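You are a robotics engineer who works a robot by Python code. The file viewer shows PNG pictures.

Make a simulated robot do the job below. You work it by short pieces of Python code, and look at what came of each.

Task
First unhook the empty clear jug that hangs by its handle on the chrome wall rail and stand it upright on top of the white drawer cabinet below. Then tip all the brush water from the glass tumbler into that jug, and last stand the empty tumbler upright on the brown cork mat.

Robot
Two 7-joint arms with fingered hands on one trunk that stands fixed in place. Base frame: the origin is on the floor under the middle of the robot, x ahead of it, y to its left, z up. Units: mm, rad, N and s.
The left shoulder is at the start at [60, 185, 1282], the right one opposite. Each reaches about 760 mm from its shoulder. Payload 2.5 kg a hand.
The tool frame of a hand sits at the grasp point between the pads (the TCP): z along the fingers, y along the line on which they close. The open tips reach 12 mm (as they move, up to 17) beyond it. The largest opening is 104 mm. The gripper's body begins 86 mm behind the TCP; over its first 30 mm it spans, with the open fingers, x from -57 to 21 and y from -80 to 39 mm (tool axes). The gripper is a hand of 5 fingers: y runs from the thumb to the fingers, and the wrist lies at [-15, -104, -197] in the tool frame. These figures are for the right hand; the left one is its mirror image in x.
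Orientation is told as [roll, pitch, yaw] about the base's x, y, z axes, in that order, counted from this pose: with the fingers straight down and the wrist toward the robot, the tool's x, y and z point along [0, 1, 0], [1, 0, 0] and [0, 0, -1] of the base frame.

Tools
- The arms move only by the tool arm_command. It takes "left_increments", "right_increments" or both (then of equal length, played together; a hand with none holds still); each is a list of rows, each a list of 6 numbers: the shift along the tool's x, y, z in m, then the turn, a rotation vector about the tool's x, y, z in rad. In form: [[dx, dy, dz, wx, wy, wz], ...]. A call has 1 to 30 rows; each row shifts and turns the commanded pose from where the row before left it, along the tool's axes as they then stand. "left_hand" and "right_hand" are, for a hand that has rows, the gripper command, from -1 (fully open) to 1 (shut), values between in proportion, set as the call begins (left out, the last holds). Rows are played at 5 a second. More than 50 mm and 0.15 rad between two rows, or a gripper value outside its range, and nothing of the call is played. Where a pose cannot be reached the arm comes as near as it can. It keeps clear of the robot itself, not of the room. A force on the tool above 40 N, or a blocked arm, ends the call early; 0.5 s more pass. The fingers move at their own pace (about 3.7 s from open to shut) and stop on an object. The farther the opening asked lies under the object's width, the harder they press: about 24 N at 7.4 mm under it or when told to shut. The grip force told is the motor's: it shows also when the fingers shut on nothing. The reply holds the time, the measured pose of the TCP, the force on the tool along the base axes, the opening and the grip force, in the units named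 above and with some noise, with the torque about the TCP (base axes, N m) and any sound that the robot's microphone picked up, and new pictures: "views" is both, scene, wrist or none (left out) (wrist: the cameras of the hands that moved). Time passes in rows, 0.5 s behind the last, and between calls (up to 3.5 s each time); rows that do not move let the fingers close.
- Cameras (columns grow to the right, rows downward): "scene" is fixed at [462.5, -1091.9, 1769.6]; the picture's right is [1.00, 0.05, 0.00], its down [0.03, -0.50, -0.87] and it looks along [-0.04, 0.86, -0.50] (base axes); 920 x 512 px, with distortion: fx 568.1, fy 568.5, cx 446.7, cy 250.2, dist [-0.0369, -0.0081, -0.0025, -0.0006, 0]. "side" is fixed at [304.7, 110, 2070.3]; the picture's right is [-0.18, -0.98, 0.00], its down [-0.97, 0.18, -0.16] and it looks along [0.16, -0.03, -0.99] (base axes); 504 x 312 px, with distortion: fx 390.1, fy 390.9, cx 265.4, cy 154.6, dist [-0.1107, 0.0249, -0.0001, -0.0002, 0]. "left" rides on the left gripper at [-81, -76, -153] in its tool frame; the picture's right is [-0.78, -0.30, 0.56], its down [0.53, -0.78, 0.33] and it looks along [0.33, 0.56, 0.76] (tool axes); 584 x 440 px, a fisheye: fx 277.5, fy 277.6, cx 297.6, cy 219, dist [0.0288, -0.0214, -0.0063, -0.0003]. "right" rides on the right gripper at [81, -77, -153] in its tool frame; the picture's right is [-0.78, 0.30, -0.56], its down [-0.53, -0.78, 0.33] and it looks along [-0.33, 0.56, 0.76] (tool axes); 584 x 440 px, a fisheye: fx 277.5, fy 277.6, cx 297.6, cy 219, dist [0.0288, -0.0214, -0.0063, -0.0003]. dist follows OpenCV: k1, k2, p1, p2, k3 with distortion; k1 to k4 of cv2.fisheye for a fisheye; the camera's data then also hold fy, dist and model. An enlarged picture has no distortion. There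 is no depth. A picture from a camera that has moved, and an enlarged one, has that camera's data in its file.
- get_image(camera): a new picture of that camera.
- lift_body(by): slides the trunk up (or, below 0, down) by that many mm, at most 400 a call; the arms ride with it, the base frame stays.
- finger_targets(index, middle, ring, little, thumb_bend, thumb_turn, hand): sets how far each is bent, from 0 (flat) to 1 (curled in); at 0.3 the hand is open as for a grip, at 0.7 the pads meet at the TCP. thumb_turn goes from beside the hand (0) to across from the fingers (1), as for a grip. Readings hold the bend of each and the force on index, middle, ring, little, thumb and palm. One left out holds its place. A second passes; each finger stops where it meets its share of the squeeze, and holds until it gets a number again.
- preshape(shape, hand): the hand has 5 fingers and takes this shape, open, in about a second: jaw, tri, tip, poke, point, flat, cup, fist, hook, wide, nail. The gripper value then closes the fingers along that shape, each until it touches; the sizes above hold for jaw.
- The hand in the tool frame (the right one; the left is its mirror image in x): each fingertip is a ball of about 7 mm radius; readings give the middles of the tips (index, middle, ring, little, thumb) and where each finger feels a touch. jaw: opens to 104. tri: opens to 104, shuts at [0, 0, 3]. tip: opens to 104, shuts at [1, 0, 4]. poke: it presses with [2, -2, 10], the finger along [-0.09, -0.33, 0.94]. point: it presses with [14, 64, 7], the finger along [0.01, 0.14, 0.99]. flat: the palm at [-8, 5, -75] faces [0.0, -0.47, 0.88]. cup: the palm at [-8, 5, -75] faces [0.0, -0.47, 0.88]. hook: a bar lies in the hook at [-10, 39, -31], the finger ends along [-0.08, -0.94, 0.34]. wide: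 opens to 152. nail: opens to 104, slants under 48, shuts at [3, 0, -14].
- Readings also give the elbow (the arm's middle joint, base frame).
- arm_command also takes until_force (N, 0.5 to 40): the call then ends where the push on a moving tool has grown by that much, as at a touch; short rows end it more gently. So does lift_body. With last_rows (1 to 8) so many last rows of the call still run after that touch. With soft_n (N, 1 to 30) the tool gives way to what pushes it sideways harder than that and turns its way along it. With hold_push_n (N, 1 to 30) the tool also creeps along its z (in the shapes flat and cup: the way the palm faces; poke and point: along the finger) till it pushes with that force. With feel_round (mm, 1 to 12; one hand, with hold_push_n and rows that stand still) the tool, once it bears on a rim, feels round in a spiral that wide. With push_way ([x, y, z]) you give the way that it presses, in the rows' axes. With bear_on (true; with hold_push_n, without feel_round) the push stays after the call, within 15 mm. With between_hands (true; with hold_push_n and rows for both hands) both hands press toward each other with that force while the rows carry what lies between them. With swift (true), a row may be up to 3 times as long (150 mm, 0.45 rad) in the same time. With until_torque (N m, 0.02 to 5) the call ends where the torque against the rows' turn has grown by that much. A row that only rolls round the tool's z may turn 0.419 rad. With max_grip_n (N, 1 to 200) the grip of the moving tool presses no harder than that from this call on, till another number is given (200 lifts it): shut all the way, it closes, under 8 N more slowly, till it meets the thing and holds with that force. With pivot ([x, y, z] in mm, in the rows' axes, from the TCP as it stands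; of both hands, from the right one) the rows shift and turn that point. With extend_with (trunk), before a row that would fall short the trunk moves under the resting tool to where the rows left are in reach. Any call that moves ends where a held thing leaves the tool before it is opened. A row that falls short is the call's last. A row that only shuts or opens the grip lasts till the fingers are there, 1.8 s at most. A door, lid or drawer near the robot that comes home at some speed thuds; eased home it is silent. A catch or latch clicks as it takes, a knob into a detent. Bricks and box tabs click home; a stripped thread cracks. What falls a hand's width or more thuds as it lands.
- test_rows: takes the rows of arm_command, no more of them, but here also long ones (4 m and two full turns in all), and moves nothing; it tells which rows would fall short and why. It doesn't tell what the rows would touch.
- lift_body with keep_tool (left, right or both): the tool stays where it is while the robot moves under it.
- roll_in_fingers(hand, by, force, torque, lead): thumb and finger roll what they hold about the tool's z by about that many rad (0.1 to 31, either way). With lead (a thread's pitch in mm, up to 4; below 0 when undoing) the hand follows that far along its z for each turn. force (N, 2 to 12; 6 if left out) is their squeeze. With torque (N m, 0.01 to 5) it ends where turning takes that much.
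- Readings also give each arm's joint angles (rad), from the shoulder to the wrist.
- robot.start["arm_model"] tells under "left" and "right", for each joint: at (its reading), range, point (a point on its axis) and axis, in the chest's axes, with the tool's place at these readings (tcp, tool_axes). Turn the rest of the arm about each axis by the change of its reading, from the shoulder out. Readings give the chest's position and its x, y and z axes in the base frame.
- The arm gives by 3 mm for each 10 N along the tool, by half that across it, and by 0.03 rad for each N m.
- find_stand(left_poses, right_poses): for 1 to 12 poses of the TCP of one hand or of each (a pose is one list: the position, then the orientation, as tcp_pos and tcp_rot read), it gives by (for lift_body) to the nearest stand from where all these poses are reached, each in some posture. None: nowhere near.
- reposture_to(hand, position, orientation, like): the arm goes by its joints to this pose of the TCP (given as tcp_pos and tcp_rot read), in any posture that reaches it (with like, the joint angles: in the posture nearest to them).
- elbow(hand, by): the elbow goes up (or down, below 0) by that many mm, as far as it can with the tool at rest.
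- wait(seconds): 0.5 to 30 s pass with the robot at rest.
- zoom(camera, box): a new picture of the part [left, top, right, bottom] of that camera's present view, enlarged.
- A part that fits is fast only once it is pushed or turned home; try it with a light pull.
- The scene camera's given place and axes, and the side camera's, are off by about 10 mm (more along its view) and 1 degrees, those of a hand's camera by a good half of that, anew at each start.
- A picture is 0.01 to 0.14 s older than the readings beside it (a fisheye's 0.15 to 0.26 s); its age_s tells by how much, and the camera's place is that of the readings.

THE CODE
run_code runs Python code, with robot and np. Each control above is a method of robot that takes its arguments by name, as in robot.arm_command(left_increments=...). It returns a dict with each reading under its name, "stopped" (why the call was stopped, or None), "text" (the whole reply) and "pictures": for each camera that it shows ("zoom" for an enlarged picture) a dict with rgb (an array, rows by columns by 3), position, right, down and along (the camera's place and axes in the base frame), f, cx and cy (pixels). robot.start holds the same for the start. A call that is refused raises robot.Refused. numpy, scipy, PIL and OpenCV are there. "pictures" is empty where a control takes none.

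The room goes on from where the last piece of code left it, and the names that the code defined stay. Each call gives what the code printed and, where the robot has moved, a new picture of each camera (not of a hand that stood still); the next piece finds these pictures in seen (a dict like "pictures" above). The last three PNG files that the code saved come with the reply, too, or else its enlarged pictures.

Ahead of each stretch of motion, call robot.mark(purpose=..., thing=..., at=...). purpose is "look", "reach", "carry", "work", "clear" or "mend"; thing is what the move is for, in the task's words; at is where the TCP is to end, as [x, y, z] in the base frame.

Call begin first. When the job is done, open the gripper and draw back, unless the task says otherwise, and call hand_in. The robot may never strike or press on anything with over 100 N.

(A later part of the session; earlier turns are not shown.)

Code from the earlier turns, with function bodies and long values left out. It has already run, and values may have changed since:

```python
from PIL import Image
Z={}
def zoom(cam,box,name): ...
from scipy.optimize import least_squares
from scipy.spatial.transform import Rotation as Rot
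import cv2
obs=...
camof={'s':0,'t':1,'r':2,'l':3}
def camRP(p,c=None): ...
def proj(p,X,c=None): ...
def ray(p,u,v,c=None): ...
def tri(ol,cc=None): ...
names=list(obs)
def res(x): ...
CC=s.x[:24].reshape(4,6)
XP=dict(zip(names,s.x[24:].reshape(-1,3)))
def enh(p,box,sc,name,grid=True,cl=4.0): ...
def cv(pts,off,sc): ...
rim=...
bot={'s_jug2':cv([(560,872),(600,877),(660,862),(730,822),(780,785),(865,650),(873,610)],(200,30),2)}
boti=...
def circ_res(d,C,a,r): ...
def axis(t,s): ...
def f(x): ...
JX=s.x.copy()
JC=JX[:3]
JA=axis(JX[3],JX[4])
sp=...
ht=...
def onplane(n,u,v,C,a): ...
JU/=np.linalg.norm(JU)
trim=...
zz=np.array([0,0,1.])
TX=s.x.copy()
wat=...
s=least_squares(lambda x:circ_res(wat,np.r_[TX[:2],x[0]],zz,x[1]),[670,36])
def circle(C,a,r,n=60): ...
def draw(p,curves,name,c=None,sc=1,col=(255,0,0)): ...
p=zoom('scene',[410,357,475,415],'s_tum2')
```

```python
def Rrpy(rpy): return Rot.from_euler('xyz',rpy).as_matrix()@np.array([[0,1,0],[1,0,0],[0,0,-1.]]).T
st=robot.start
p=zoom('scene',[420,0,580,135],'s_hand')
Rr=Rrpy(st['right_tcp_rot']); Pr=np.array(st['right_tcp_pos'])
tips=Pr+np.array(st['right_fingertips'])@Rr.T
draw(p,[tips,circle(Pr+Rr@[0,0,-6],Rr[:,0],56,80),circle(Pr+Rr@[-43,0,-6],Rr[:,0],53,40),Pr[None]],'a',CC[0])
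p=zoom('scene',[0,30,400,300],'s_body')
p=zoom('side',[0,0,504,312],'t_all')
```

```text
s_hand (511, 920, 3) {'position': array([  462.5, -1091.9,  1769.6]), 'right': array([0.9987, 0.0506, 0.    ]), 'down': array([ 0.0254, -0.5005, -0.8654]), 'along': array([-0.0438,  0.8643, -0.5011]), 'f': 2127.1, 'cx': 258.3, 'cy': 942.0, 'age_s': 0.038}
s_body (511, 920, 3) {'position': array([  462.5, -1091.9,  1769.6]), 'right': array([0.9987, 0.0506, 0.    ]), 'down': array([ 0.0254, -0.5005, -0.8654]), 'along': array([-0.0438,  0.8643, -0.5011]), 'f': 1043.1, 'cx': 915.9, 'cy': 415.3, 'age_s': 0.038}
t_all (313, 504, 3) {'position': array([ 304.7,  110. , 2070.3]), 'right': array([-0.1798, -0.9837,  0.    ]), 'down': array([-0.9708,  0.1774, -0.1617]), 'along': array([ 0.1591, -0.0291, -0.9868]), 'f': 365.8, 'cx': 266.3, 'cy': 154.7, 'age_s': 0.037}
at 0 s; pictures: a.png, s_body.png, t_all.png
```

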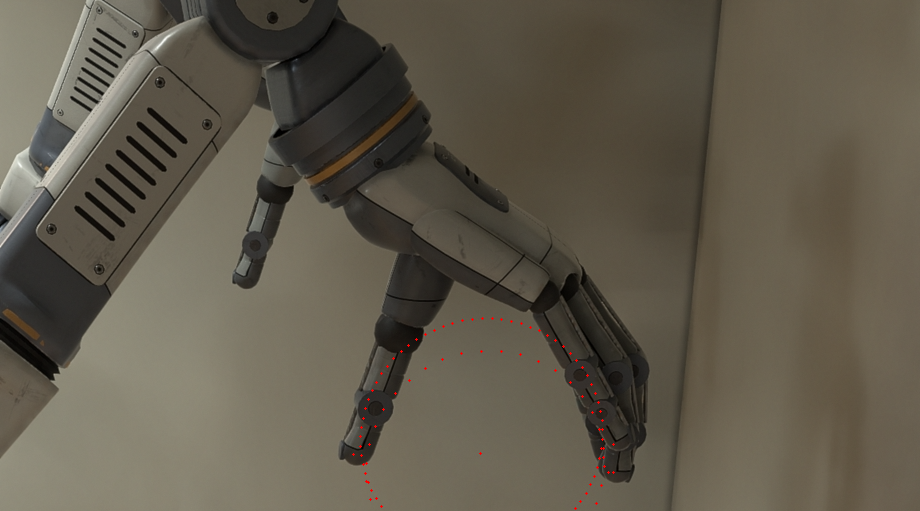

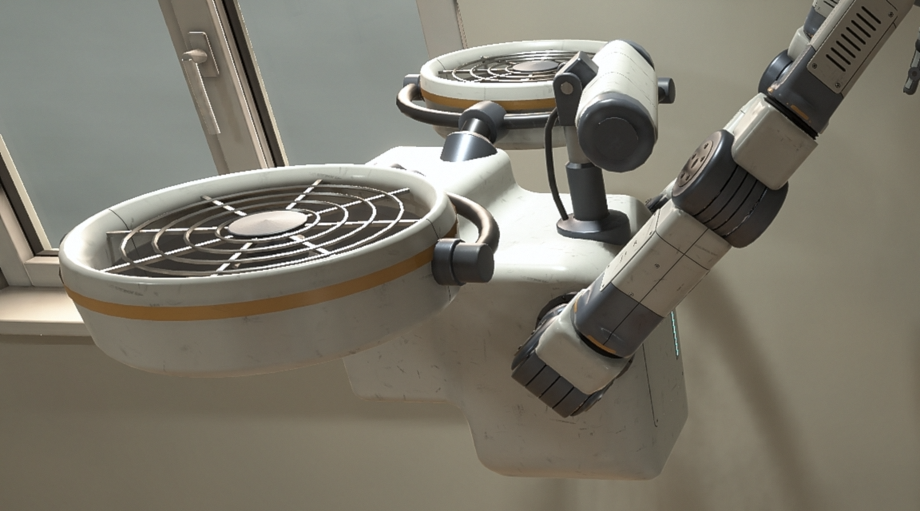

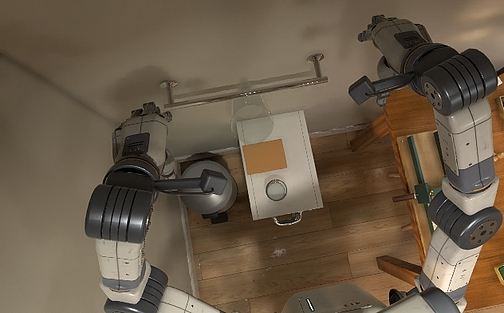

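```python
ey=np.array([0,1.,0]); ex=np.array([1.,0,0])
print('left wall base',onplane('t_all',193,280,np.zeros(3),zz),onplane('t_all',180,200,np.zeros(3),zz))
for pt in [(385,95),(425,290),(399,199),(380,263)]: print('desk z750',onplane('t_all',*pt,np.array([0,0,750]),zz).round())
print('desk legs floor',onplane('t_all',352,143,np.zeros(3),zz).round(),onplane('t_all',380,263,np.zeros(3),zz).round())
for pt in [(660,478),(490,470),(645,280)]: print('trunk',onplane('s_body',*pt,np.array([0,-120,0]),ey).round())
def FK(side,q,chest):
    m=st['arm_model'][side]
    R=np.eye(3); t=np.zeros(3); pts=[]
    for i in range(7):
        a=np.array(m['axis'][i]); a=a/np.linalg.norm(a); p=np.array(m['point'][i])
        pts.append(R@p+t)
        Ri=Rot.from_rotvec(a*(q[i]-m['at'][i])).as_matrix()
        t=t+R@(p-Ri@p); R=R@Ri
    P=R@np.array(m['tcp'])+t+chest
    return P,R@np.array(m['tool_axes']).T,np.array(pts)+chest
def IK(side,P,R,chest,q0,w=0.02):
    m=st['arm_model'][side]; lo,hi=np.array(m['range']).T
    def f(q):
        p,r,_=FK(side,q,chest)
        return np.r_[(p-P)/100,Rot.from_matrix(r@R.T).as_rotvec()*2,w*(q-q0)]
    s=least_squares(f,np.clip(q0,lo+1e-3,hi-1e-3),bounds=(lo,hi))
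    return s.x,np.linalg.norm(s.fun[:3])*100,np.linalg.norm(s.fun[3:6])/2
for side in ['left','right']:
    P,R,pts=FK(side,st[side+'_joint angles'],np.array(st['chest position'])); print(P,pts.round())
def rpy(R): return Rot.from_matrix(R@np.array([[0,1,0],[1,0,0],[0,0,-1.]])).as_euler('xyz')
def Rjug(phi,a=JA,u=JU):
    s=np.cross(a,u); z=np.cos(phi)*u+np.sin(phi)*s
    return np.c_[a,np.cross(z,a),z]
def Rup(psi,side):
    z=np.array([np.cos(psi),np.sin(psi),0]); x=zz if side=='right' else -zz
    return np.c_[x,np.cross(z,x),z]
d=np.radians
RG=Rjug(d(45)); PG=JC-45*JA+5*RG[:,2]
RP=Rup(d(50),'right'); PP=np.array([540,-58,720.])
print(robot.find_stand(right_poses=[list(PG)+list(rpy(RG)),list(PG+120*JA)+list(rpy(RG)),list(PP)+list(rpy(RP))])['text'])
```

```text
left wall base [ 44.07026951 565.19550921   0.        ] [482.72233012 573.22543668   0.        ]
desk z750 [ 666. -406.  750.]
desk z750 [ -37. -377.  750.]
desk z750 [ 280. -364.  750.]
desk z750 [  78. -247.  750.]
desk legs floor [ 626. -446.    0.] [ -52. -450.    0.]
trunk [ 122. -120. 1109.]
trunk [ -76. -120. 1113.]
trunk [ 137. -120. 1353.]
[ 441.91949054  245.04675521 1461.36180247] [[  60.  126. 1281.]
 [  60.  184. 1281.]
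 [ 108.  234. 1323.]
 [ 222.  334. 1437.]
 [ 265.  323. 1510.]
 [ 338.  260. 1659.]
 [ 371.  260. 1615.]]
[ 518.05307042 -118.54782731 1466.98735829] [[  60. -127. 1281.]
 [  60. -186. 1281.]
 [ 117. -196. 1337.]
 [ 250. -201. 1473.]
 [ 308. -192. 1536.]
 [ 414. -133. 1664.]
 [ 447. -133. 1620.]]
by: -600.0
at 0 s; pictures: scene, side
```

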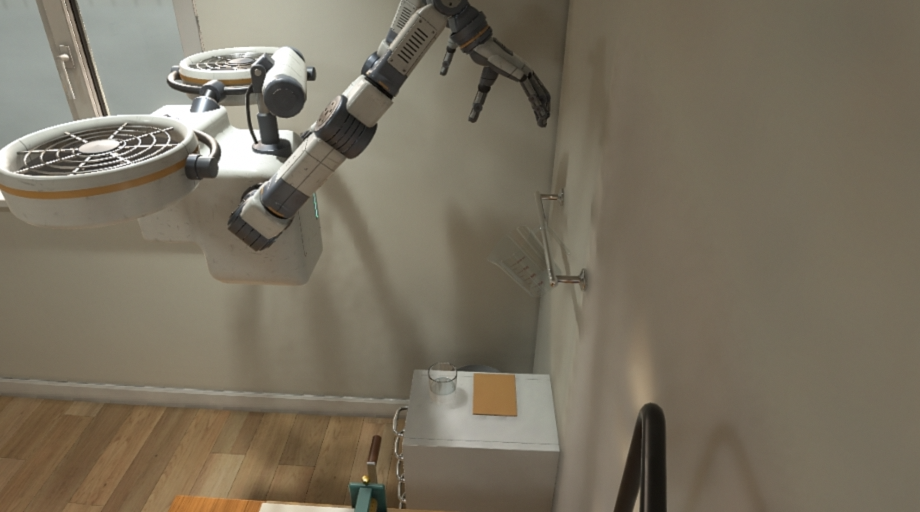

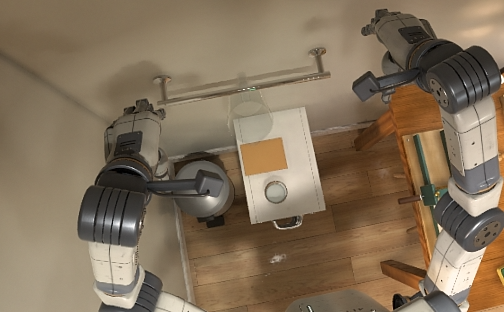

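```python
np.set_printoptions(suppress=True,precision=3,linewidth=200)
rng=np.random.default_rng(0)
def sols(side,P,R,cz,n=12):
    lo,hi=np.array(st['arm_model'][side]['range']).T; out=[]
    for i in range(n):
        q,e,er=IK(side,P,R,np.array([0,0,cz]),rng.uniform(lo,hi),w=0.0005)
        if e<1 and er<0.01: out.append(q)
    return out
for nm,P,R in [('grasp',PG,RG),('up',PG+120*JA,RG),('place',PP,RP)]:
    print(nm,robot.find_stand(right_poses=[list(P)+list(rpy(R))])['text'],P+R@[-15,-104,-197])
    for q in sols('right',P,R,980,8): print('  ',q,FK('right',q,np.array([0,0,980]))[2][3].round())
```

```text
grasp by: -300.0 [439.929  41.762 907.987]
   [ 1.605  0.062 -1.899  1.287  2.405  1.387  0.474] [ 331. -183.  983.]
   [ 0.688 -0.401 -0.359  1.287 -2.45  -0.341 -2.637] [231. -73. 802.]
   [ 0.748 -0.282 -0.521  1.287 -2.063 -0.447 -2.863] [ 247. -100.  804.]
   [ 0.688 -0.401 -0.36   1.287 -2.45  -0.341 -2.637] [231. -73. 802.]
   [ 0.812 -0.189 -0.659  1.287 -1.835 -0.555 -2.952] [ 262. -122.  811.]
   [ 1.212  0.078 -1.32   1.287 -1.192 -1.051 -2.912] [ 315. -187.  890.]
up by: -100.0 [359.888  42.261 997.392]
   [ 0.686 -0.401 -0.525  1.719  1.961  0.412 -0.824] [228. -70. 802.]
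   [ 1.286  0.128 -1.204  1.719 -0.897 -1.145  2.903] [ 321. -201.  911.]
   [ 1.416  0.167 -1.344  1.719 -0.817 -1.25   3.   ] [ 327. -211.  943.]
place by: -300.0 [ 333.702 -142.061  705.   ]
   [ 0.003 -0.401  0.244  1.646  1.225 -0.482 -0.049] [ 80. -84. 730.]
   [ 0.001 -0.396  0.238  1.646  1.226 -0.476 -0.044] [ 80. -85. 729.]
   [ 1.189  0.595 -2.149  1.646  2.332  1.229  0.771] [ 272. -322.  883.]
   [ 0.34   0.575 -0.939  1.646  1.956  0.603  0.28 ] [ 150. -318.  762.]
   [-0.028 -0.197  0.036  1.645 -1.901  0.28  -3.002] [  73. -133.  715.]
   [ 0.012  0.127 -0.281  1.646  2.39   0.08  -0.695] [  83. -214.  712.]
at 0 s; pictures: scene, side
```

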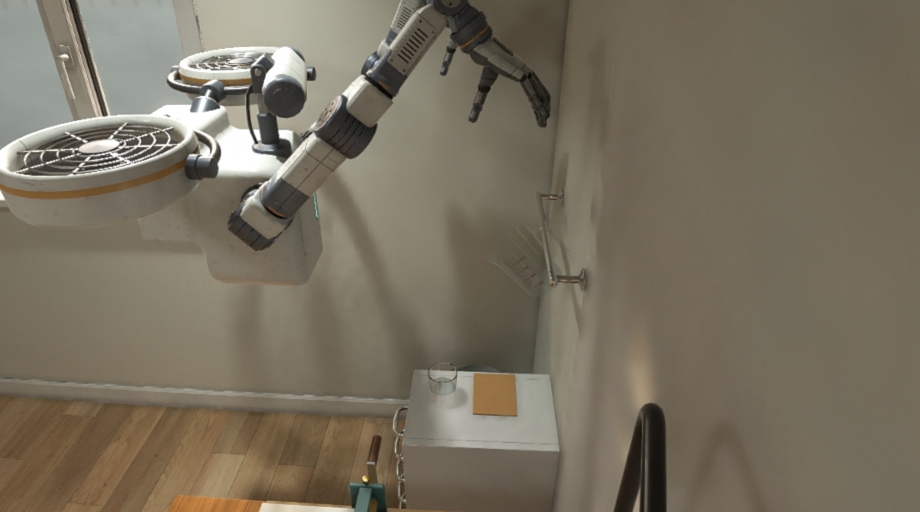

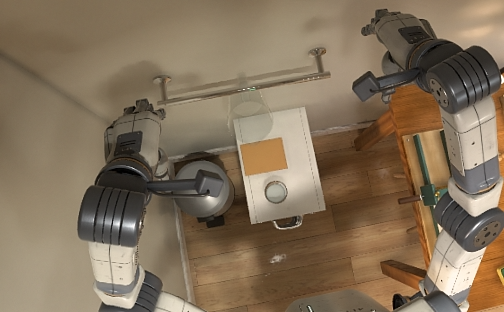

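```python
from scipy.interpolate import CubicSpline, PchipInterpolator
from scipy.spatial.transform import Slerp, RotationSpline
def RjugL(phi,a=None,u=None):
    a=JA if a is None else a; u=JU if u is None else u
    s=np.cross(a,u); z=np.cos(phi)*u-np.sin(phi)*s; x=-a
    return np.c_[x,np.cross(z,x),z]
def seg(a,b,ra,rb,n=4): return [np.r_[np.array(a)*(1-t)+np.array(b)*t,ra*(1-t)+rb*t] for t in np.linspace(0,1,n)]
def hand(w):
    k=(w-104)/48; L=lambda a,b:np.array(a,float)*(1-k)+np.array(b,float)*k
    S={}
    F=[]
    for x,dz in [(-6,0),(11,1),(28,-3),(43,-20)]:
        kn=(x,33,-72+min(0,dz)*0.4); pi=L((x,56,-40+dz*.6),(x,65,-48+dz*.6)); di=L((x,66,-14+dz),(x,84,-30+dz)); ti=L((x,59,3+dz),(x,85,-13+dz))
        if k<0: ti[2]=4+dz; di[2]=-12+dz
        F+=seg(kn,pi,11,9)+seg(pi,di,9,8)+seg(di,ti,8,7)
    S['fingers']=np.array(F)
    mc=L((0,-38,-57),(0,-49,-63)); ip=L((0,-49.5,-20.5),(0,-70,-30)); ti=L((0,-59,2),(0,-84,-12))
    if k<0: ti[2]=4
    S['thumb']=np.array(seg((0,-20,-105),mc,22,12)+seg(mc,ip,9,8)+seg(ip,ti,8,7.5))
    S['palm']=np.array(sum([seg((x,-38,-115),(x,25,-81),15,15,6) for x in (-8,10,27,43)],[]))
    S['wrist']=np.array(seg((15,-62,-141),(15,-104,-197),44,55))
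    S['cam']=np.array([[-84,-82,-161,27]])
    return S
def d_frustum(X,C,a,R1,R0,H):
    v=X-C; h=v@a; r=np.linalg.norm(v-np.outer(h,a),axis=1)
    Rh=R1+(R1-R0)*np.clip(h,-H,0)/H
    dr=r-Rh; dh=np.maximum(h,-H-h)
    return np.where((dr<0)&(dh<0),np.maximum(dr,dh),np.hypot(np.maximum(dr,0),np.maximum(dh,0)))
def d_box(X,lo,hi):
    q=np.maximum(np.array(lo)-X,X-np.array(hi)); return np.linalg.norm(np.maximum(q,0),axis=1)+np.minimum(q.max(1),0)
def d_seg(X,A,B,r):
    A=np.array(A,float);B=np.array(B,float); t=np.clip((X-A)@(B-A)/((B-A)@(B-A)),0,1); return np.linalg.norm(X-A-np.outer(t,B-A),axis=1)-r
OB={'jug':lambda X:np.minimum(d_frustum(X,JC,JA,60,49,144),d_seg(X,JC-60*JU-5*JA,JC-48*JU-25*JA,11)),
    'rail':lambda X:d_seg(X,XP['rL'],XP['rR'],9),'wall':lambda X:704-X[:,0],
    'cab':lambda X:d_box(X,[301,-114,0],[701,165,620]),'tum':lambda X:d_frustum(X,TX[:3],zz,40,35,93)}
def clear(P,R,w,obs=None,parts=None):
    out={}
    H=hand(w)
    for o,fn in (obs or OB).items():
        best=(1e9,'')
        for k,S in H.items():
            if parts and k not in parts: continue
            dd=(fn(P+S[:,:3]@R.T)-S[:,3]).min()
            if dd<best[0]: best=(int(round(dd)),k)
        out[o]=best
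    return out
def ease(n,k=0.25):
    t=(np.arange(n)+0.5)/n; v=np.minimum(1,np.minimum(t,1-t)/k); v=np.sin(v*np.pi/2); s=np.cumsum(v); return s/s[-1]
def bez(ps,t):
    ps=[np.array(p,float) for p in ps]
    while len(ps)>1: ps=[a*(1-t)+b*t for a,b in zip(ps[:-1],ps[1:])]
    return ps[0]
def slerp(R0,R1,t): return Rot.from_rotvec(Rot.from_matrix(R1@R0.T).as_rotvec()*t).as_matrix()@R0
def rows(P0,R0,path):
    out=[]
    for P,R in path:
        out.append(list(R0.T@(P-P0)/1000)+list(Rot.from_matrix(R0.T@R).as_rotvec())); P0,R0=P,R
    return [[float(v) for v in r] for r in out]
def check(path,q0,cz,w,step=2,obs=None):
    q=np.array(q0)
    for i,(P,R) in enumerate(path):
        q,e,er=IK('left',P,R,np.array([0,0,cz]),q,w=0.01)
        if i%step==0 or i==len(path)-1: print(i,P.round(),q.round(2),round(e,1),FK('left',q,np.array([0,0,cz]))[2][3].round(),{k:v for k,v in clear(P,R,w,obs).items() if v[0]<80})
    return q
CZ=900.
RG=RjugL(d(35)); PG=JC-44*JA+6*RG[:,2]
P0=np.array(st['left_tcp_pos'])+[0,0,CZ-1280.6]; R0=Rrpy(st['left_tcp_rot'])
PRE=PG-85*RG[:,2]-8*RG[:,1]
print(PG,PRE,np.linalg.norm(Rot.from_matrix(RG@R0.T).as_rotvec()))
path1=[(bez([P0,P0+[-10,0,-70],PRE-70*RG[:,2],PRE],t),slerp(R0,RG,min(1,t*1.0))) for t in ease(24)]
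q=check(path1,st['left_joint angles'],CZ,152)
path2=[(bez([PRE,PG-30*RG[:,2],PG],t),RG) for t in ease(8)]
q=check(path2,q,CZ,152,1)
RP=Rup(d(-105),'left'); PP=np.array([555,-58,720.])+6*RP[:,2]
PU=PG+125*JA+9*JU
path3=[(bez([PG,PU],t),RG) for t in ease(4)]+[(bez([PU,PU+[-80,0,0],[430,20,900],PP+[0,0,140],PP],t),slerp(RG,RP,min(1,t*1.2))) for t in ease(20)]
q=check(path3,q,CZ,120,2,{k:v for k,v in OB.items() if k!='jug'})
RT=Rup(d(-75),'left'); PT=np.array([394,58,688.])
print(robot.find_stand(left_poses=[list(P)+list(rpy(R)) for P,R in [(PRE,RG),(PG,RG),(PU,RG),(PP,RP),(PT,RT)]])['text'])
```

```text
[ 589.023  100.612 1062.612] [ 533.845  142.812 1012.978] 2.165314060240815
0 [ 443.  246. 1081.] [ 2.3   0.66 -1.15  1.09  1.41 -2.    0.41] 0.0 [ 222.  337. 1055.] {'jug': (73, 'fingers')}
2 [ 443.  245. 1071.] [ 2.24  0.77 -1.1   1.25  1.45 -1.93  0.53] 0.0 [ 216.  360. 1034.] {'jug': (74, 'fingers')}
4 [ 443.  242. 1054.] [ 2.12  0.94 -1.02  1.49  1.51 -1.78  0.69] 0.0 [201. 394. 999.] {'jug': (77, 'fingers')}
6 [ 447.  236. 1037.] [ 1.97  1.14 -0.96  1.72  1.56 -1.52  0.85] 0.0 [174. 423. 961.] {'jug': (78, 'fingers')}
8 [ 454.  226. 1023.] [ 1.83  1.32 -0.96  1.92  1.55 -1.2   1.  ] 0.0 [138. 442. 932.] {'jug': (79, 'fingers')}
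10 [ 464.  215. 1011.] [ 1.7   1.47 -1.01  2.08  1.44 -0.84  1.21] 0.0 [104. 452. 916.] {'jug': (78, 'fingers')}
12 [ 475.  203. 1003.] [ 1.57  1.54 -1.09  2.2   1.04 -0.53  1.64] 0.0 [ 87. 454. 909.] {'jug': (77, 'fingers')}
14 [487. 189. 999.] [ 1.39  1.5  -1.1   2.26  0.2  -0.46  2.46] 0.0 [ 97. 453. 902.] {'jug': (75, 'fingers')}
16 [501. 175. 998.] [ 1.17  1.37 -1.05  2.26 -0.4  -0.64  2.98] 0.0 [129. 446. 882.] {'jug': (71, 'fingers')}
18 [ 515.  161. 1001.] [ 0.78  1.07 -0.7   2.19 -0.66 -0.73  3.  ] 0.0 [170. 415. 810.] {'jug': (66, 'fingers')}
20 [ 526.  150. 1007.] [ 0.64  0.73 -0.54  2.08 -0.91 -0.69  3.  ] 0.0 [197. 358. 743.] {'jug': (60, 'fingers')}
22 [ 533.  144. 1012.] [ 0.57  0.48 -0.41  2.   -1.09 -0.57  3.  ] 0.0 [207. 302. 705.] {'jug': (56, 'fingers')}
23 [ 534.  143. 1013.] [ 0.56  0.44 -0.39  1.99 -1.12 -0.55  3.  ] 0.0 [208. 292. 700.] {'jug': (56, 'fingers')}
0 [ 538.  140. 1017.] [ 0.59  0.43 -0.4   1.97 -1.11 -0.55  2.99] 0.0 [213. 289. 703.] {'jug': (52, 'fingers')}
1 [ 548.  133. 1025.] [ 0.64  0.4  -0.42  1.93 -1.09 -0.55  2.97] 0.0 [225. 283. 709.] {'jug': (43, 'fingers')}
2 [ 557.  126. 1034.] [ 0.69  0.38 -0.44  1.88 -1.08 -0.56  2.95] 0.0 [236. 276. 716.] {'jug': (35, 'fingers'), 'rail': (67, 'fingers')}
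3 [ 566.  120. 1042.] [ 0.74  0.35 -0.45  1.84 -1.07 -0.56  2.94] 0.0 [246. 269. 722.] {'jug': (29, 'fingers'), 'rail': (55, 'fingers')}
4 [ 574.  114. 1049.] [ 0.78  0.32 -0.46  1.79 -1.07 -0.56  2.93] 0.0 [255. 263. 729.] {'jug': (21, 'thumb'), 'rail': (45, 'fingers'), 'wall': (78, 'fingers')}
5 [ 581.  108. 1055.] [ 0.82  0.3  -0.47  1.75 -1.07 -0.55  2.92] 0.0 [262. 256. 734.] {'jug': (14, 'thumb'), 'rail': (35, 'fingers'), 'wall': (70, 'fingers')}
6 [ 587.  103. 1061.] [ 0.84  0.28 -0.48  1.72 -1.07 -0.55  2.92] 0.0 [268. 251. 739.] {'jug': (8, 'fingers'), 'rail': (28, 'fingers'), 'wall': (65, 'fingers')}
7 [ 589.  101. 1063.] [ 0.86  0.27 -0.48  1.71 -1.08 -0.55  2.92] 0.0 [270. 249. 741.] {'jug': (5, 'fingers'), 'rail': (25, 'fingers'), 'wall': (63, 'fingers')}
0 [ 573.  101. 1083.] [ 0.89  0.31 -0.51  1.79 -0.93 -0.62  2.8 ] 0.0 [274. 259. 751.] {'rail': (22, 'fingers'), 'wall': (79, 'fingers')}
2 [ 528.  101. 1141.] [ 1.04  0.39 -0.55  1.96 -0.61 -0.82  2.57] 0.0 [288. 278. 787.] {'rail': (47, 'fingers')}
4 [ 509.  101. 1162.] [ 1.1   0.42 -0.55  2.02 -0.49 -0.9   2.49] 0.0 [292. 285. 803.] {'rail': (66, 'fingers')}
6 [ 490.   98. 1153.] [ 1.1   0.53 -0.53  2.13 -0.28 -0.91  2.46] 0.0 [280. 312. 807.] {'rail': (79, 'fingers')}
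8 [ 469.   85. 1115.] [ 1.02  0.68 -0.51  2.26 -0.07 -0.85  2.48] 0.0 [253. 346. 801.] {}
10 [ 461.   62. 1057.] [ 0.88  0.79 -0.53  2.31  0.04 -0.68  2.52] 0.0 [223. 369. 787.] {}
12 [467.  34. 993.] [ 0.79  0.84 -0.62  2.24  0.1  -0.44  2.51] 0.0 [206. 379. 780.] {}
14 [484.   4. 929.] [ 0.87  0.86 -0.84  2.06  0.19 -0.19  2.48] 0.0 [212. 379. 789.] {}
16 [508. -24. 870.] [ 1.1   0.81 -1.2   1.78  0.23  0.09  2.55] 0.0 [241. 368. 816.] {}
18 [532. -47. 815.] [ 1.27  0.65 -1.49  1.42  0.17  0.4   2.72] 0.0 [277. 334. 835.] {'tum': (68, 'wrist')}
20 [549. -61. 762.] [ 1.21  0.5  -1.52  1.15  0.15  0.56  2.68] 0.0 [290. 298. 813.] {'wall': (67, 'fingers'), 'cab': (72, 'wrist'), 'tum': (52, 'wrist')}
22 [553. -64. 725.] [ 1.13  0.43 -1.5   1.01  0.15  0.64  2.62] 0.0 [291. 279. 794.] {'wall': (63, 'fingers'), 'cab': (35, 'wrist'), 'tum': (49, 'wrist')}
23 [553. -64. 720.] [ 1.12  0.42 -1.5   0.99  0.15  0.66  2.61] 0.0 [290. 277. 791.] {'wall': (63, 'fingers'), 'cab': (30, 'wrist'), 'tum': (49, 'wrist')}
by: -500.0
at 0 s; pictures: scene, side
```

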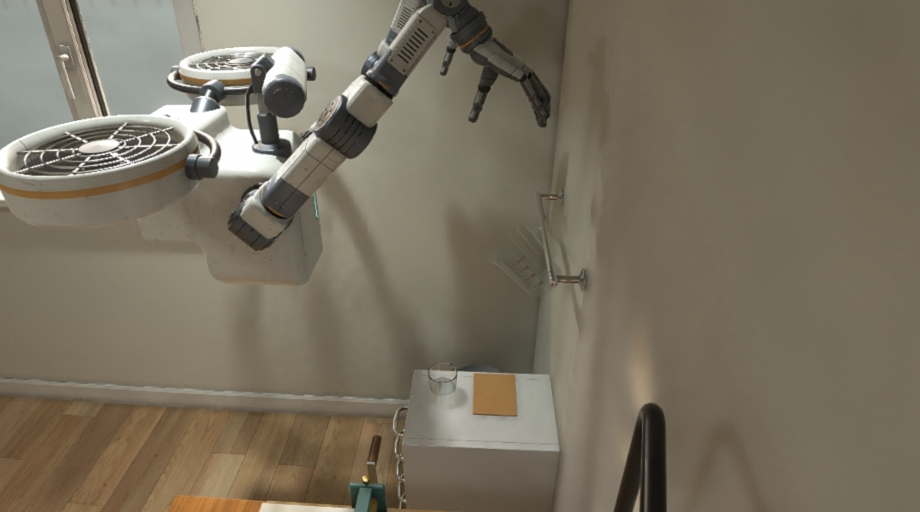

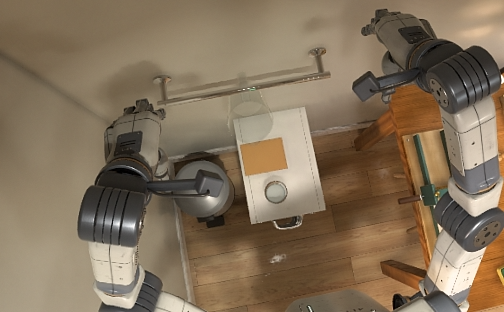

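```python
def whole(CZ,phi):
    RG=RjugL(d(phi)); PG=JC-44*JA+6*RG[:,2]
    P0=np.array(st['left_tcp_pos'])+[0,0,CZ-1280.6]
    PRE=PG-85*RG[:,2]-8*RG[:,1]
    p=[(bez([P0,P0+[-10,0,-70],PRE-70*RG[:,2],PRE],t),slerp(R0,RG,t)) for t in np.linspace(0,1,9)[1:]]
    PU=PG+125*JA+9*JU
    p+=[(PG,RG),(PU,RG)]+[(bez([PU,PU+[-80,0,0],[430,20,900],PP+[0,0,140],PP],t),slerp(RG,RP,min(1,t*1.2))) for t in np.linspace(0,1,9)[1:]]
    p+=[(PP-90*RP[:,2],RP),(np.array([500,140,720.]),slerp(RP,RT,0.5)),(PT-70*RT[:,2],RT),(PT,RT)]
    return P0,p
for cz in [950,900,830,780]:
    P0_,p=whole(cz,35)
    print(cz,robot.test_rows(left_increments=rows(P0_,R0,p))['text'])
```

```text
950 left hand would fall short: row 6, 9 (row 6: joint 7 at its end (1 is at the shoulder); short by 11.0 mm and 0.105 rad; another posture of the arm reaches the last pose; with extend_with the robot looks for a place from which the rows are in reach)
left fingertips at the last pose, as now bent (base frame): [[450.0, 70.0, 1024.0], [451.0, 70.0, 1007.0], [451.0, 74.0, 990.0], [443.0, 91.0, 975.0], [336.0, 41.0, 1018.0]]
900 every row is in reach
left fingertips at the last pose, as now bent (base frame): [[450.0, 70.0, 1074.0], [451.0, 69.0, 1057.0], [451.0, 74.0, 1040.0], [443.0, 91.0, 1025.0], [337.0, 41.0, 1068.0]]
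830 every row is in reach
left fingertips at the last pose, as now bent (base frame): [[450.0, 70.0, 1145.0], [451.0, 70.0, 1128.0], [451.0, 74.0, 1111.0], [443.0, 91.0, 1096.0], [337.0, 41.0, 1139.0]]
780 every row is in reach
left fingertips at the last pose, as now bent (base frame): [[450.0, 70.0, 1195.0], [451.0, 69.0, 1178.0], [451.0, 73.0, 1161.0], [443.0, 91.0, 1146.0], [337.0, 41.0, 1189.0]]
at 0 s; pictures: scene, side
```

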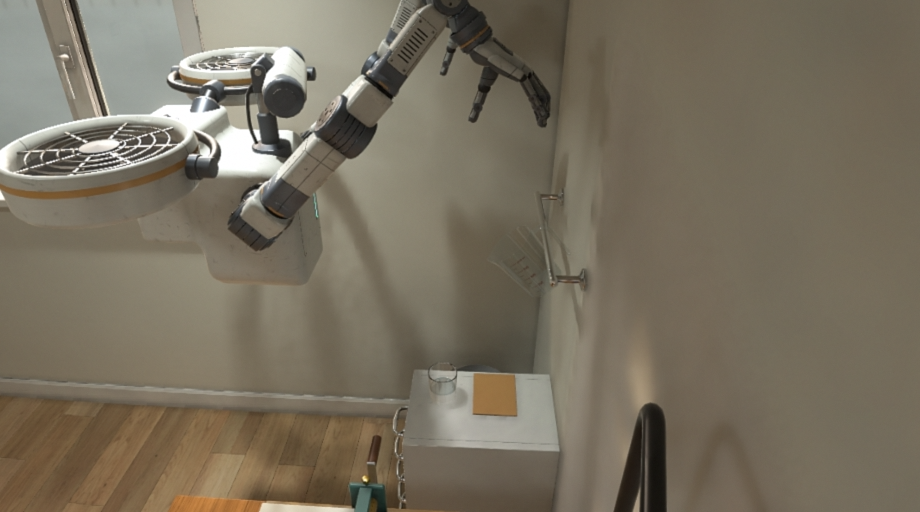

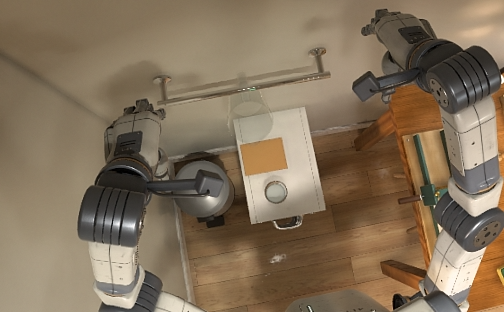

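```python
f=lambda x:np.r_[proj(Z['s_body'],np.array([x[0],-x[1],x[2]]),CC[0])[0]-[265,222],proj(Z['s_body'],x,CC[0])[0]-[535,66]]
s=least_squares(f,[-100,350,1450]); print(s.x,s.fun)
H=s.x*[1,-1,1]
print('rotor edges',onplane('s_body',60,250,H,zz),onplane('s_body',455,215,H,zz))
print('rotor bottom',onplane('s_body',200,375,H+[0,-170,0],ey))
zoom('right',[150,290,470,440],'r_desk')
zoom('scene',[160,400,460,512],'s_desk');
```

```text
[-113.723  300.765 1474.952] [ 0.565  0.956 -0.904 -1.531]
rotor edges [-237.377 -367.684 1474.952] [  33.916 -273.182 1474.952]
rotor bottom [ -74.353 -470.765 1425.115]
r_desk (584, 584, 3) {'position': array([ 441.6,  -36.3, 1620.7]), 'right': array([ 0.295, -0.777,  0.556]), 'down': array([-0.777, -0.534, -0.333]), 'along': array([ 0.556, -0.334, -0.761]), 'f': 331.4, 'cx': 259.5, 'cy': 40.7, 'age_s': 0.188}
s_desk (511, 920, 3) {'position': array([  462.5, -1091.9,  1769.6]), 'right': array([0.999, 0.051, 0.   ]), 'down': array([ 0.025, -0.5  , -0.865]), 'along': array([-0.044,  0.864, -0.501]), 'f': 1705.5, 'cx': 879.3, 'cy': -321.1, 'age_s': 0.038}
at 0 s; pictures: r_desk.png, s_desk.png
```

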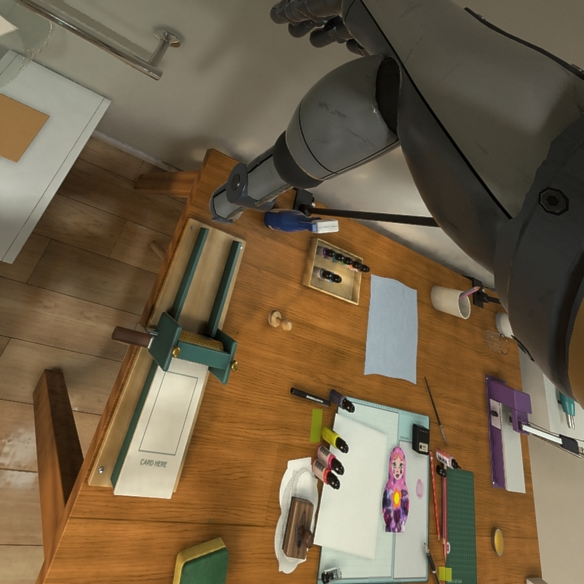

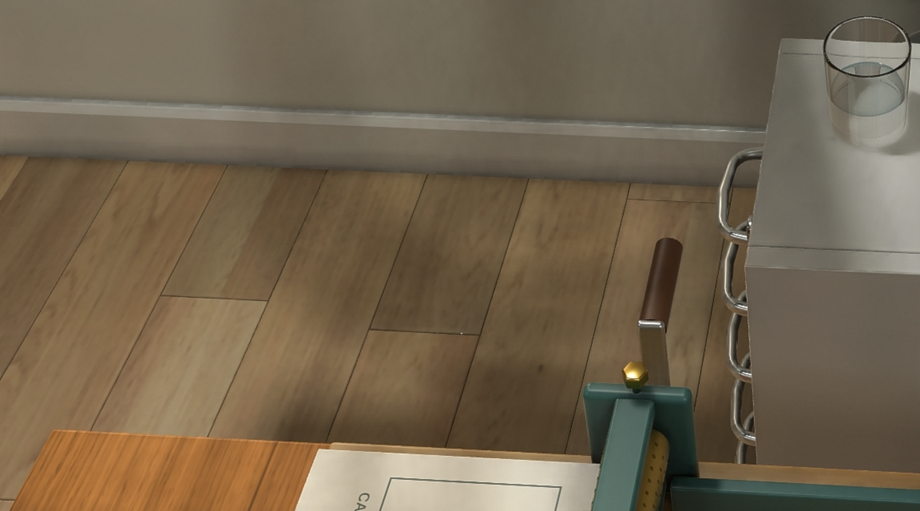

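```python
hd=tri([('s_desk',669,241),('r_desk',114,332),('t_all',399,199)],CC); print('press handle',hd)
assert hd[1]<-280 or hd[2]<900
robot.mark(purpose="reach",thing="empty clear jug",at=[float(v) for v in PG])
r=robot.lift_body(by=-395); print(r['text'])
r=robot.preshape(shape='wide',hand='left'); print(r['text'])
```

```text
press handle [ 284.353 -310.551  872.842]
time_s: 5.5
left_tcp_pos: [441.9, 245.9, 1068.5]
left_tcp_rot: [-0.002, 0.0, -0.001]
left_contact_force: [-0.5, -0.9, -0.5]
left_moment: [-0.01, 0.02, 0.01]
left_width: 103.9
left_finger_force: 0.1
left_shape: jaw
left_bend: [0.3, 0.3, 0.3, 0.3, 0.3, 0.97]
left_finger forces: [0.0, 0.0, 0.0, 0.0, 0.1, 0.0]
left_fingertips: [[-5.5, 57.4, 3.4], [10.7, 58.7, 4.4], [28.1, 60.0, -0.1], [42.5, 57.8, -19.4], [0.4, -59.1, 1.4]]
left_joint angles: [2.3, 0.654, -1.154, 1.077, 1.4, -2.012, 0.4]
left_elbow: [222.1, 334.2, 1040.7]
right_tcp_pos: [518.5, -118.1, 1074.2]
right_tcp_rot: [-0.001, 0.0, 0.001]
right_contact_force: [-0.1, -1.0, -0.3]
right_moment: [0.01, 0.01, -0.02]
right_width: 103.7
right_finger_force: 0.1
right_shape: jaw
right_bend: [0.3, 0.3, 0.3, 0.3, 0.3, 0.97]
right_finger forces: [0.0, 0.0, 0.0, 0.1, 0.0, 0.0]
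right_fingertips: [[5.9, 57.9, 3.1], [-10.8, 58.9, 4.7], [-27.9, 59.0, -0.8], [-42.7, 56.2, -18.1], [0.6, -59.1, 2.1]]
right_joint angles: [2.347, 0.129, -1.347, 0.475, -1.728, 1.796, -2.798]
right_elbow: [251.2, -197.5, 1078.7]
trunk travel left (down, up): [-282.0, 658.0]
chest position: [-0.2, 1.1, 888.1]
chest axes: [[1.0, 0.0, 0.0], [0.0, 1.0, 0.0], [0.0, 0.0, 1.0]]
time_s: 6.4
left_tcp_pos: [441.9, 245.9, 1068.2]
left_tcp_rot: [-0.002, 0.0, -0.001]
left_contact_force: [-0.4, -0.2, 0.4]
left_moment: [-0.01, 0.01, -0.03]
left_width: 149.9
left_finger_force: 0.1
left_shape: wide
left_bend: [0.15, 0.18, 0.14, 0.05, 0.0, 1.0]
left_finger forces: [0.1, 0.1, 0.1, 0.0, 0.0, 0.0]
left_fingertips: [[-6.0, 82.0, -13.9], [11.3, 80.5, -10.6], [27.9, 82.6, -15.1], [43.9, 72.7, -33.2], [-0.1, -83.0, -14.2]]
left_joint angles: [2.3, 0.654, -1.154, 1.079, 1.4, -2.012, 0.401]
left_elbow: [222.1, 334.2, 1040.7]
right_tcp_pos: [518.6, -118.1, 1073.9]
right_tcp_rot: [-0.001, 0.0, 0.001]
right_contact_force: [0.5, 0.1, -0.1]
right_moment: [-0.02, 0.0, 0.02]
right_width: 103.7
right_finger_force: 0.0
right_shape: jaw
right_bend: [0.3, 0.3, 0.3, 0.3, 0.3, 0.97]
right_finger forces: [0.0, 0.0, 0.1, 0.0, 0.0, 0.0]
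right_fingertips: [[5.9, 57.9, 3.1], [-10.8, 58.9, 4.7], [-27.9, 59.0, -0.8], [-42.7, 56.2, -18.1], [0.6, -59.1, 2.1]]
right_joint angles: [2.346, 0.129, -1.347, 0.475, -1.726, 1.794, -2.798]
right_elbow: [251.2, -197.5, 1078.7]
trunk travel left (down, up): [-282.0, 658.0]
chest position: [-0.2, 1.1, 888.1]
chest axes: [[1.0, 0.0, 0.0], [0.0, 1.0, 0.0], [0.0, 0.0, 1.0]]
at 6 s; pictures: scene, right, left, side
```

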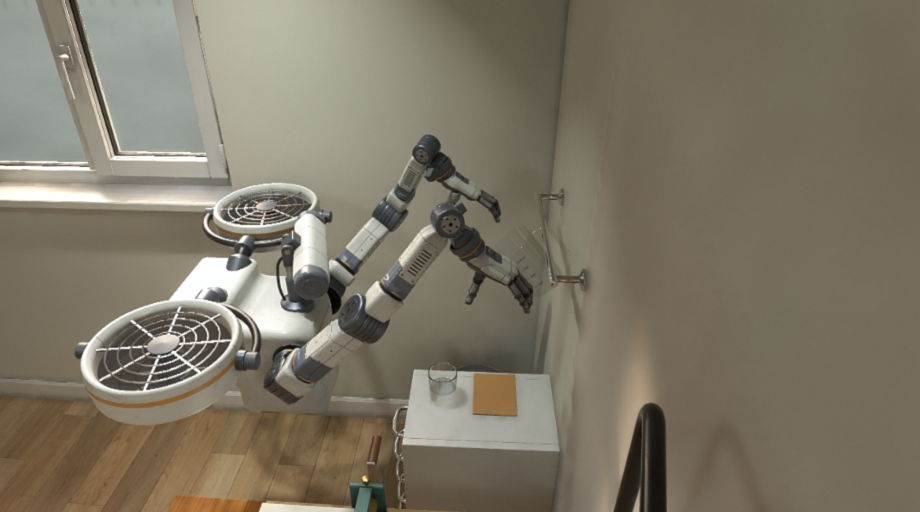

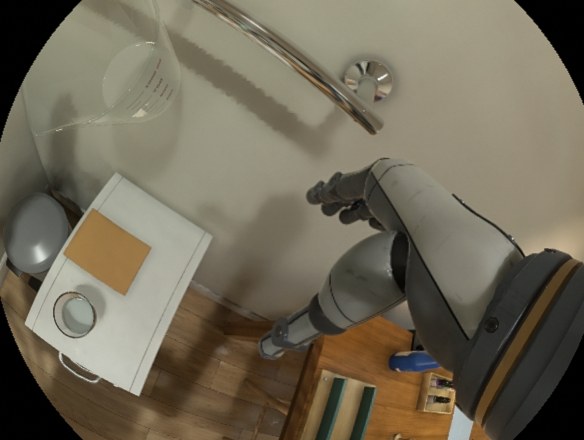

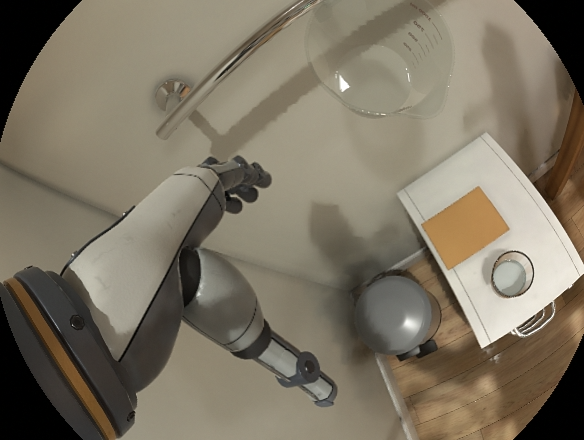

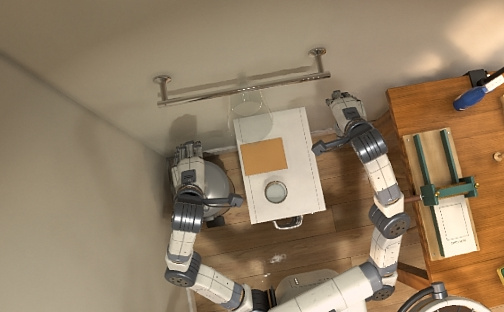

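```python
last=r
def zq(cam,box,name,save=True):
    p=robot.zoom(camera=cam,box=box)['pictures']['zoom']; Z[name]=p
    if save: Image.fromarray(p['rgb']).save(name+'.png')
    return p
zq('left',[390,125,560,295],'l2_cab'); zq('right',[40,165,240,400],'r2_cab'); zq('left',[300,0,460,135],'l2_jug')
for n in ['l2_cab','r2_cab']:
    print(n,{k:proj(Z[n],XP[k],CC[camof[n[0]]])[0].round(1).tolist() for k in names[:8]})
```

```text
l2_cab {'cBL': [13.7, 269.2], 'cBR': [250.0, 122.1], 'cFL': [256.8, 623.7], 'cFR': [723.5, 478.0], 'mBL': [65.7, 329.4], 'mBR': [211.6, 248.2], 'mFL': [131.8, 424.1], 'mFR': [306.9, 342.1]}
r2_cab {'cBL': [330.6, 19.3], 'cBR': [439.4, 82.3], 'cFL': [116.6, 218.2], 'cFR': [331.3, 270.1], 'mBL': [298.7, 55.1], 'mBR': [374.8, 94.0], 'mFL': [244.6, 106.2], 'mFR': [337.6, 144.9]}
at 6 s; pictures: l2_cab.png, r2_cab.png, l2_jug.png
```

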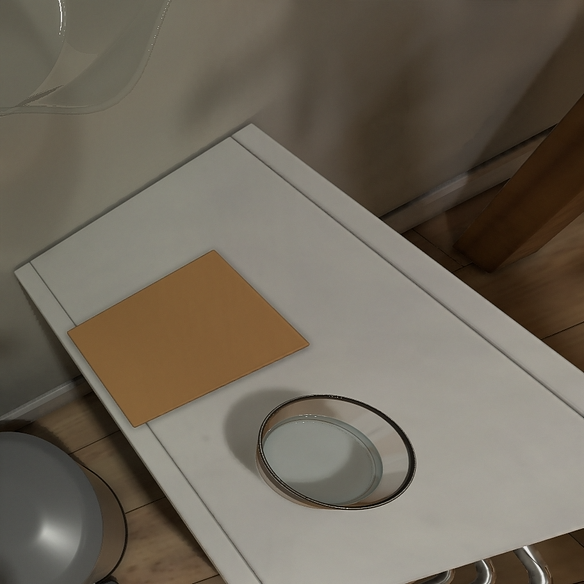

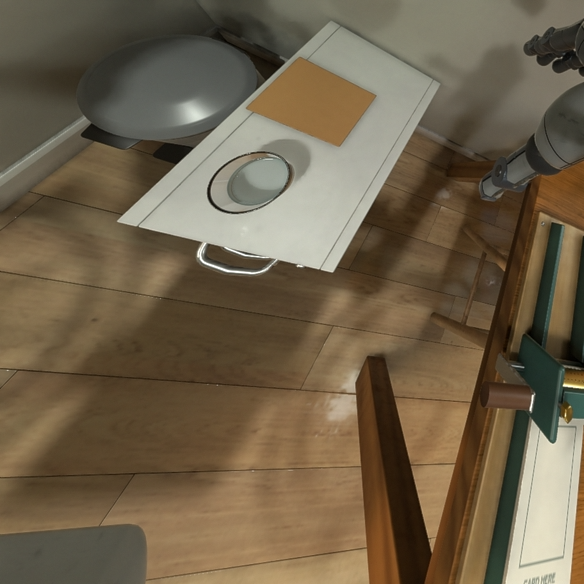

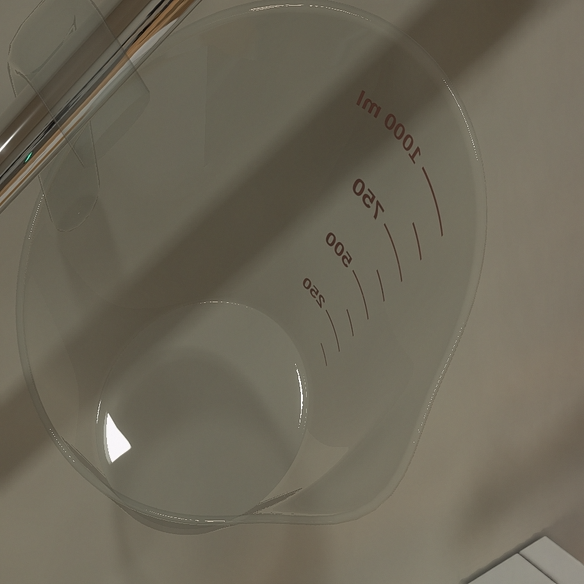

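```python
zq('left',[135,65,225,155],'l2_rail'); zq('right',[325,50,415,140],'r2_rail'); zq('right',[60,0,210,140],'r2_jug')
for n in ['l2_rail','r2_rail']:
    print(n,{k:proj(Z[n],XP[k],CC[camof[n[0]]])[0].round(1).tolist() for k in names[8:]})
```

```text
l2_rail {'rL': [239.1, 442.6], 'rR': [2853.9, -2409.1], 'fL': [293.3, 232.3], 'fR': [2090.4, -1860.0]}
r2_rail {'rL': [-5828.4, -5353.3], 'rR': [270.0, 495.5], 'fL': [-3074.3, -3274.6], 'fR': [248.7, 218.0]}
at 6 s; pictures: l2_rail.png, r2_rail.png, r2_jug.png
```

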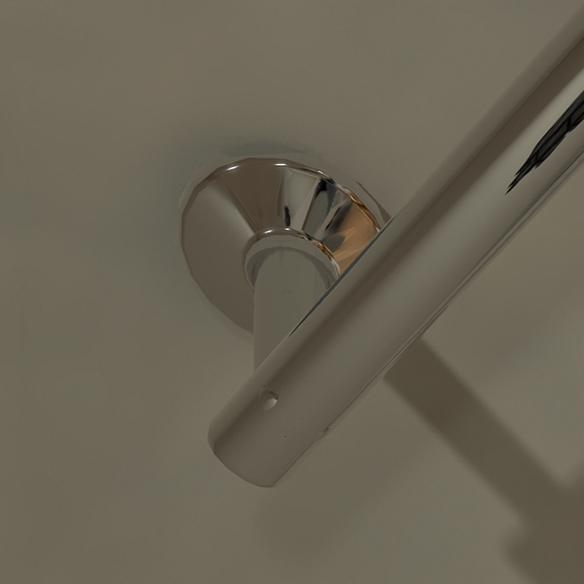

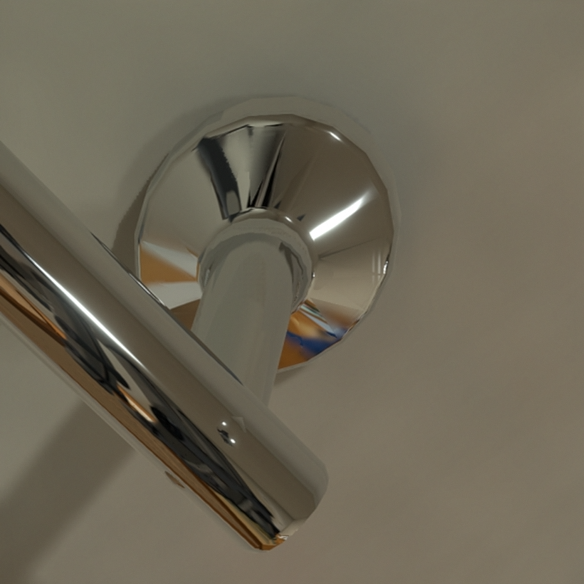

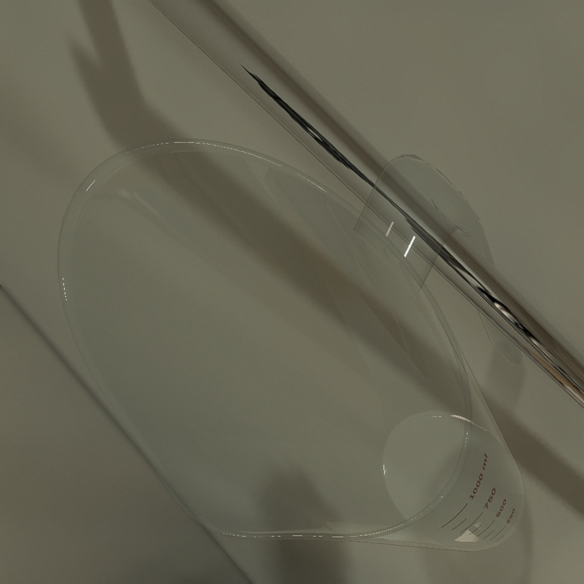

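```python
add={'cBL':[('l2_cab',14,271),('r2_cab',331.5,21)],'cBR':[('l2_cab',252,123.5),('r2_cab',440,84)],'cFL':[('r2_cab',117,221)],'cFR':[('r2_cab',332.5,272.5)],
'mBL':[('l2_cab',67,332),('r2_cab',299.5,57)],'mBR':[('l2_cab',213.5,250),('r2_cab',376,96)],'mFL':[('l2_cab',133.5,427),('r2_cab',245,108)],'mFR':[('l2_cab',309.5,344),('r2_cab',338.5,147)],
'rL':[('l2_rail',243,460)],'rR':[('r2_rail',296,512)],'fL':[('l2_rail',290,247)],'fR':[('r2_rail',267,237)]}
for k in add: obs[k]+=add[k]
def res(x):
    cc=x[:24].reshape(4,6); X=x[24:].reshape(-1,3); r=[]
    for i,n in enumerate(names):
        for im,u,v in obs[n]:
            r+=list((proj(Z[im],X[i],cc[camof[im[0]]])[0]-[u,v])/(1.0 if n[0] in 'cm' else (7.0 if '2_' in im else 2.0)))
    for k in range(4):
        s=1 if k<2 else 0.55
        r+=list(cc[k,:3]/(7*s))+list(cc[k,3:]/(0.011*s))
    r+=list((X[:4,2]-X[:4,2].mean())/0.5)+list((X[4:8,2]-X[4:8,2].mean())/0.5)+list((X[8:12,2]-X[8:12,2].mean())/1)
    return np.array(r)
s=least_squares(res,np.r_[CC.ravel(),np.array([XP[n] for n in names]).ravel()],x_scale='jac')
CC=s.x[:24].reshape(4,6); XP=dict(zip(names,s.x[24:].reshape(-1,3)))
print(s.cost); print(CC.round(4))
cov=np.linalg.inv(s.jac.T@s.jac); sd=np.sqrt(np.diag(cov))[24:].reshape(-1,3)
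for n,e in zip(names,sd): print(n,XP[n].round(1),e.round(1))
rim['l2_jug']=[(17,320),(28,230),(60,450),(130,507),(290,3),(220,12),(400,33),(455,90),(485,180),(482,270)]
rim['r2_jug']=[(57,260),(85,180),(170,138),(250,152),(320,185),(450,330),(472,420),(455,490),(400,528),(75,350)]
def f(x):
    C=x[:3];a=axis(x[3],x[4])
    return np.array(circ_res(rim,C,a,x[5])+circ_res(bot,C-a*x[6],a,x[7])+circ_res(boti,C-a*x[8],a,x[9]))
boti['l2_jug']=[(220,301),(302,400),(99,410)]; boti['r2_jug']=[(384,470),(450,416)]
s=least_squares(f,JX); print(s.x.round(3),np.std(s.fun)); JX=s.x.copy()
JC=JX[:3]; JA=axis(JX[3],JX[4]); JU=np.cross([0,1,0],JA); JU/=np.linalg.norm(JU)
ht=tri([('s_jug2',*cv((958,402),(200,30),2)),('l_jug',*cv((98,85),(90,160),3)),('r_jug',*cv((722,85),(260,260),3)),('t_jug',224,40),('l2_jug',78,222),('r2_jug',512,358)],CC)
RC=XP['rR']+(XP['rL']-XP['rR'])*(JC[1]-XP['rR'][1])/(XP['rL'][1]-XP['rR'][1])
print('tip',ht,(ht-JC)@JU,(ht-JC)@JA,'rail',RC,(RC-JC)@JU,(RC-JC)@JA)
trim['l2_cab']=[(257,440),(317,394),(416,465),(350,510)]; trim['r2_cab']=[(206,195),(258,151),(294,172),(235,214)]
s=least_squares(lambda x:circ_res(trim,x[:3],zz,x[3]),TX); print(s.x,np.std(s.fun)); TX=s.x.copy()
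enh(Z['l2_jug'],(0,0,220,260),3,'a'); enh(Z['r2_jug'],(320,130,560,400),3,'b');
```

```text
19.20571178590487
[[ 3.438 -4.919  8.645 -0.009  0.002  0.004]
 [ 0.18  -1.77  -6.473  0.    -0.001 -0.001]
 [-2.433  2.332  0.873 -0.002  0.008 -0.005]
 [ 1.339 -0.308 -1.53   0.002  0.006  0.002]]
cBL [696.3 161.3 617.1] [2.9 2.9 3.4]
cBR [ 695.4 -117.   617.1] [2.8 2.8 3.3]
cFL [296.7 162.6 617.2] [2.8 2.7 3.4]
cFR [ 295.8 -116.4  617.3] [2.7 2.7 3.4]
mBL [593.4 152.2 621.3] [2.8 2.7 3.4]
mBR [592.7  -6.3 621.5] [2.8 2.7 3.3]
mFL [474.2 152.9 621.2] [2.8 2.7 3.4]
mFR [473.4  -6.4 621.3] [2.7 2.6 3.3]
rL [ 632.1  323.9 1125.6] [3.  2.9 2.7]
rR [ 630.7 -118.7 1125.9] [2.7 2.7 2.6]
fL [ 699.1  303.9 1125.1] [3.1 2.9 2.7]
fR [ 698.   -99.6 1125.5] [2.8 2.8 2.6]
[ 552.828  102.63  1091.088    0.726    0.004   59.947  144.542   49.079  141.145   46.738] 1.378421075905105
tip [ 700.896  102.605 1065.354] 93.66307495533643 -117.53064707672698 rail [ 631.417  102.63  1125.764] 81.79670502565556 -26.231128382770194
[389.263  55.419 710.591  40.188] 1.053230636874225
at 6 s; pictures: a.png, b.png
```

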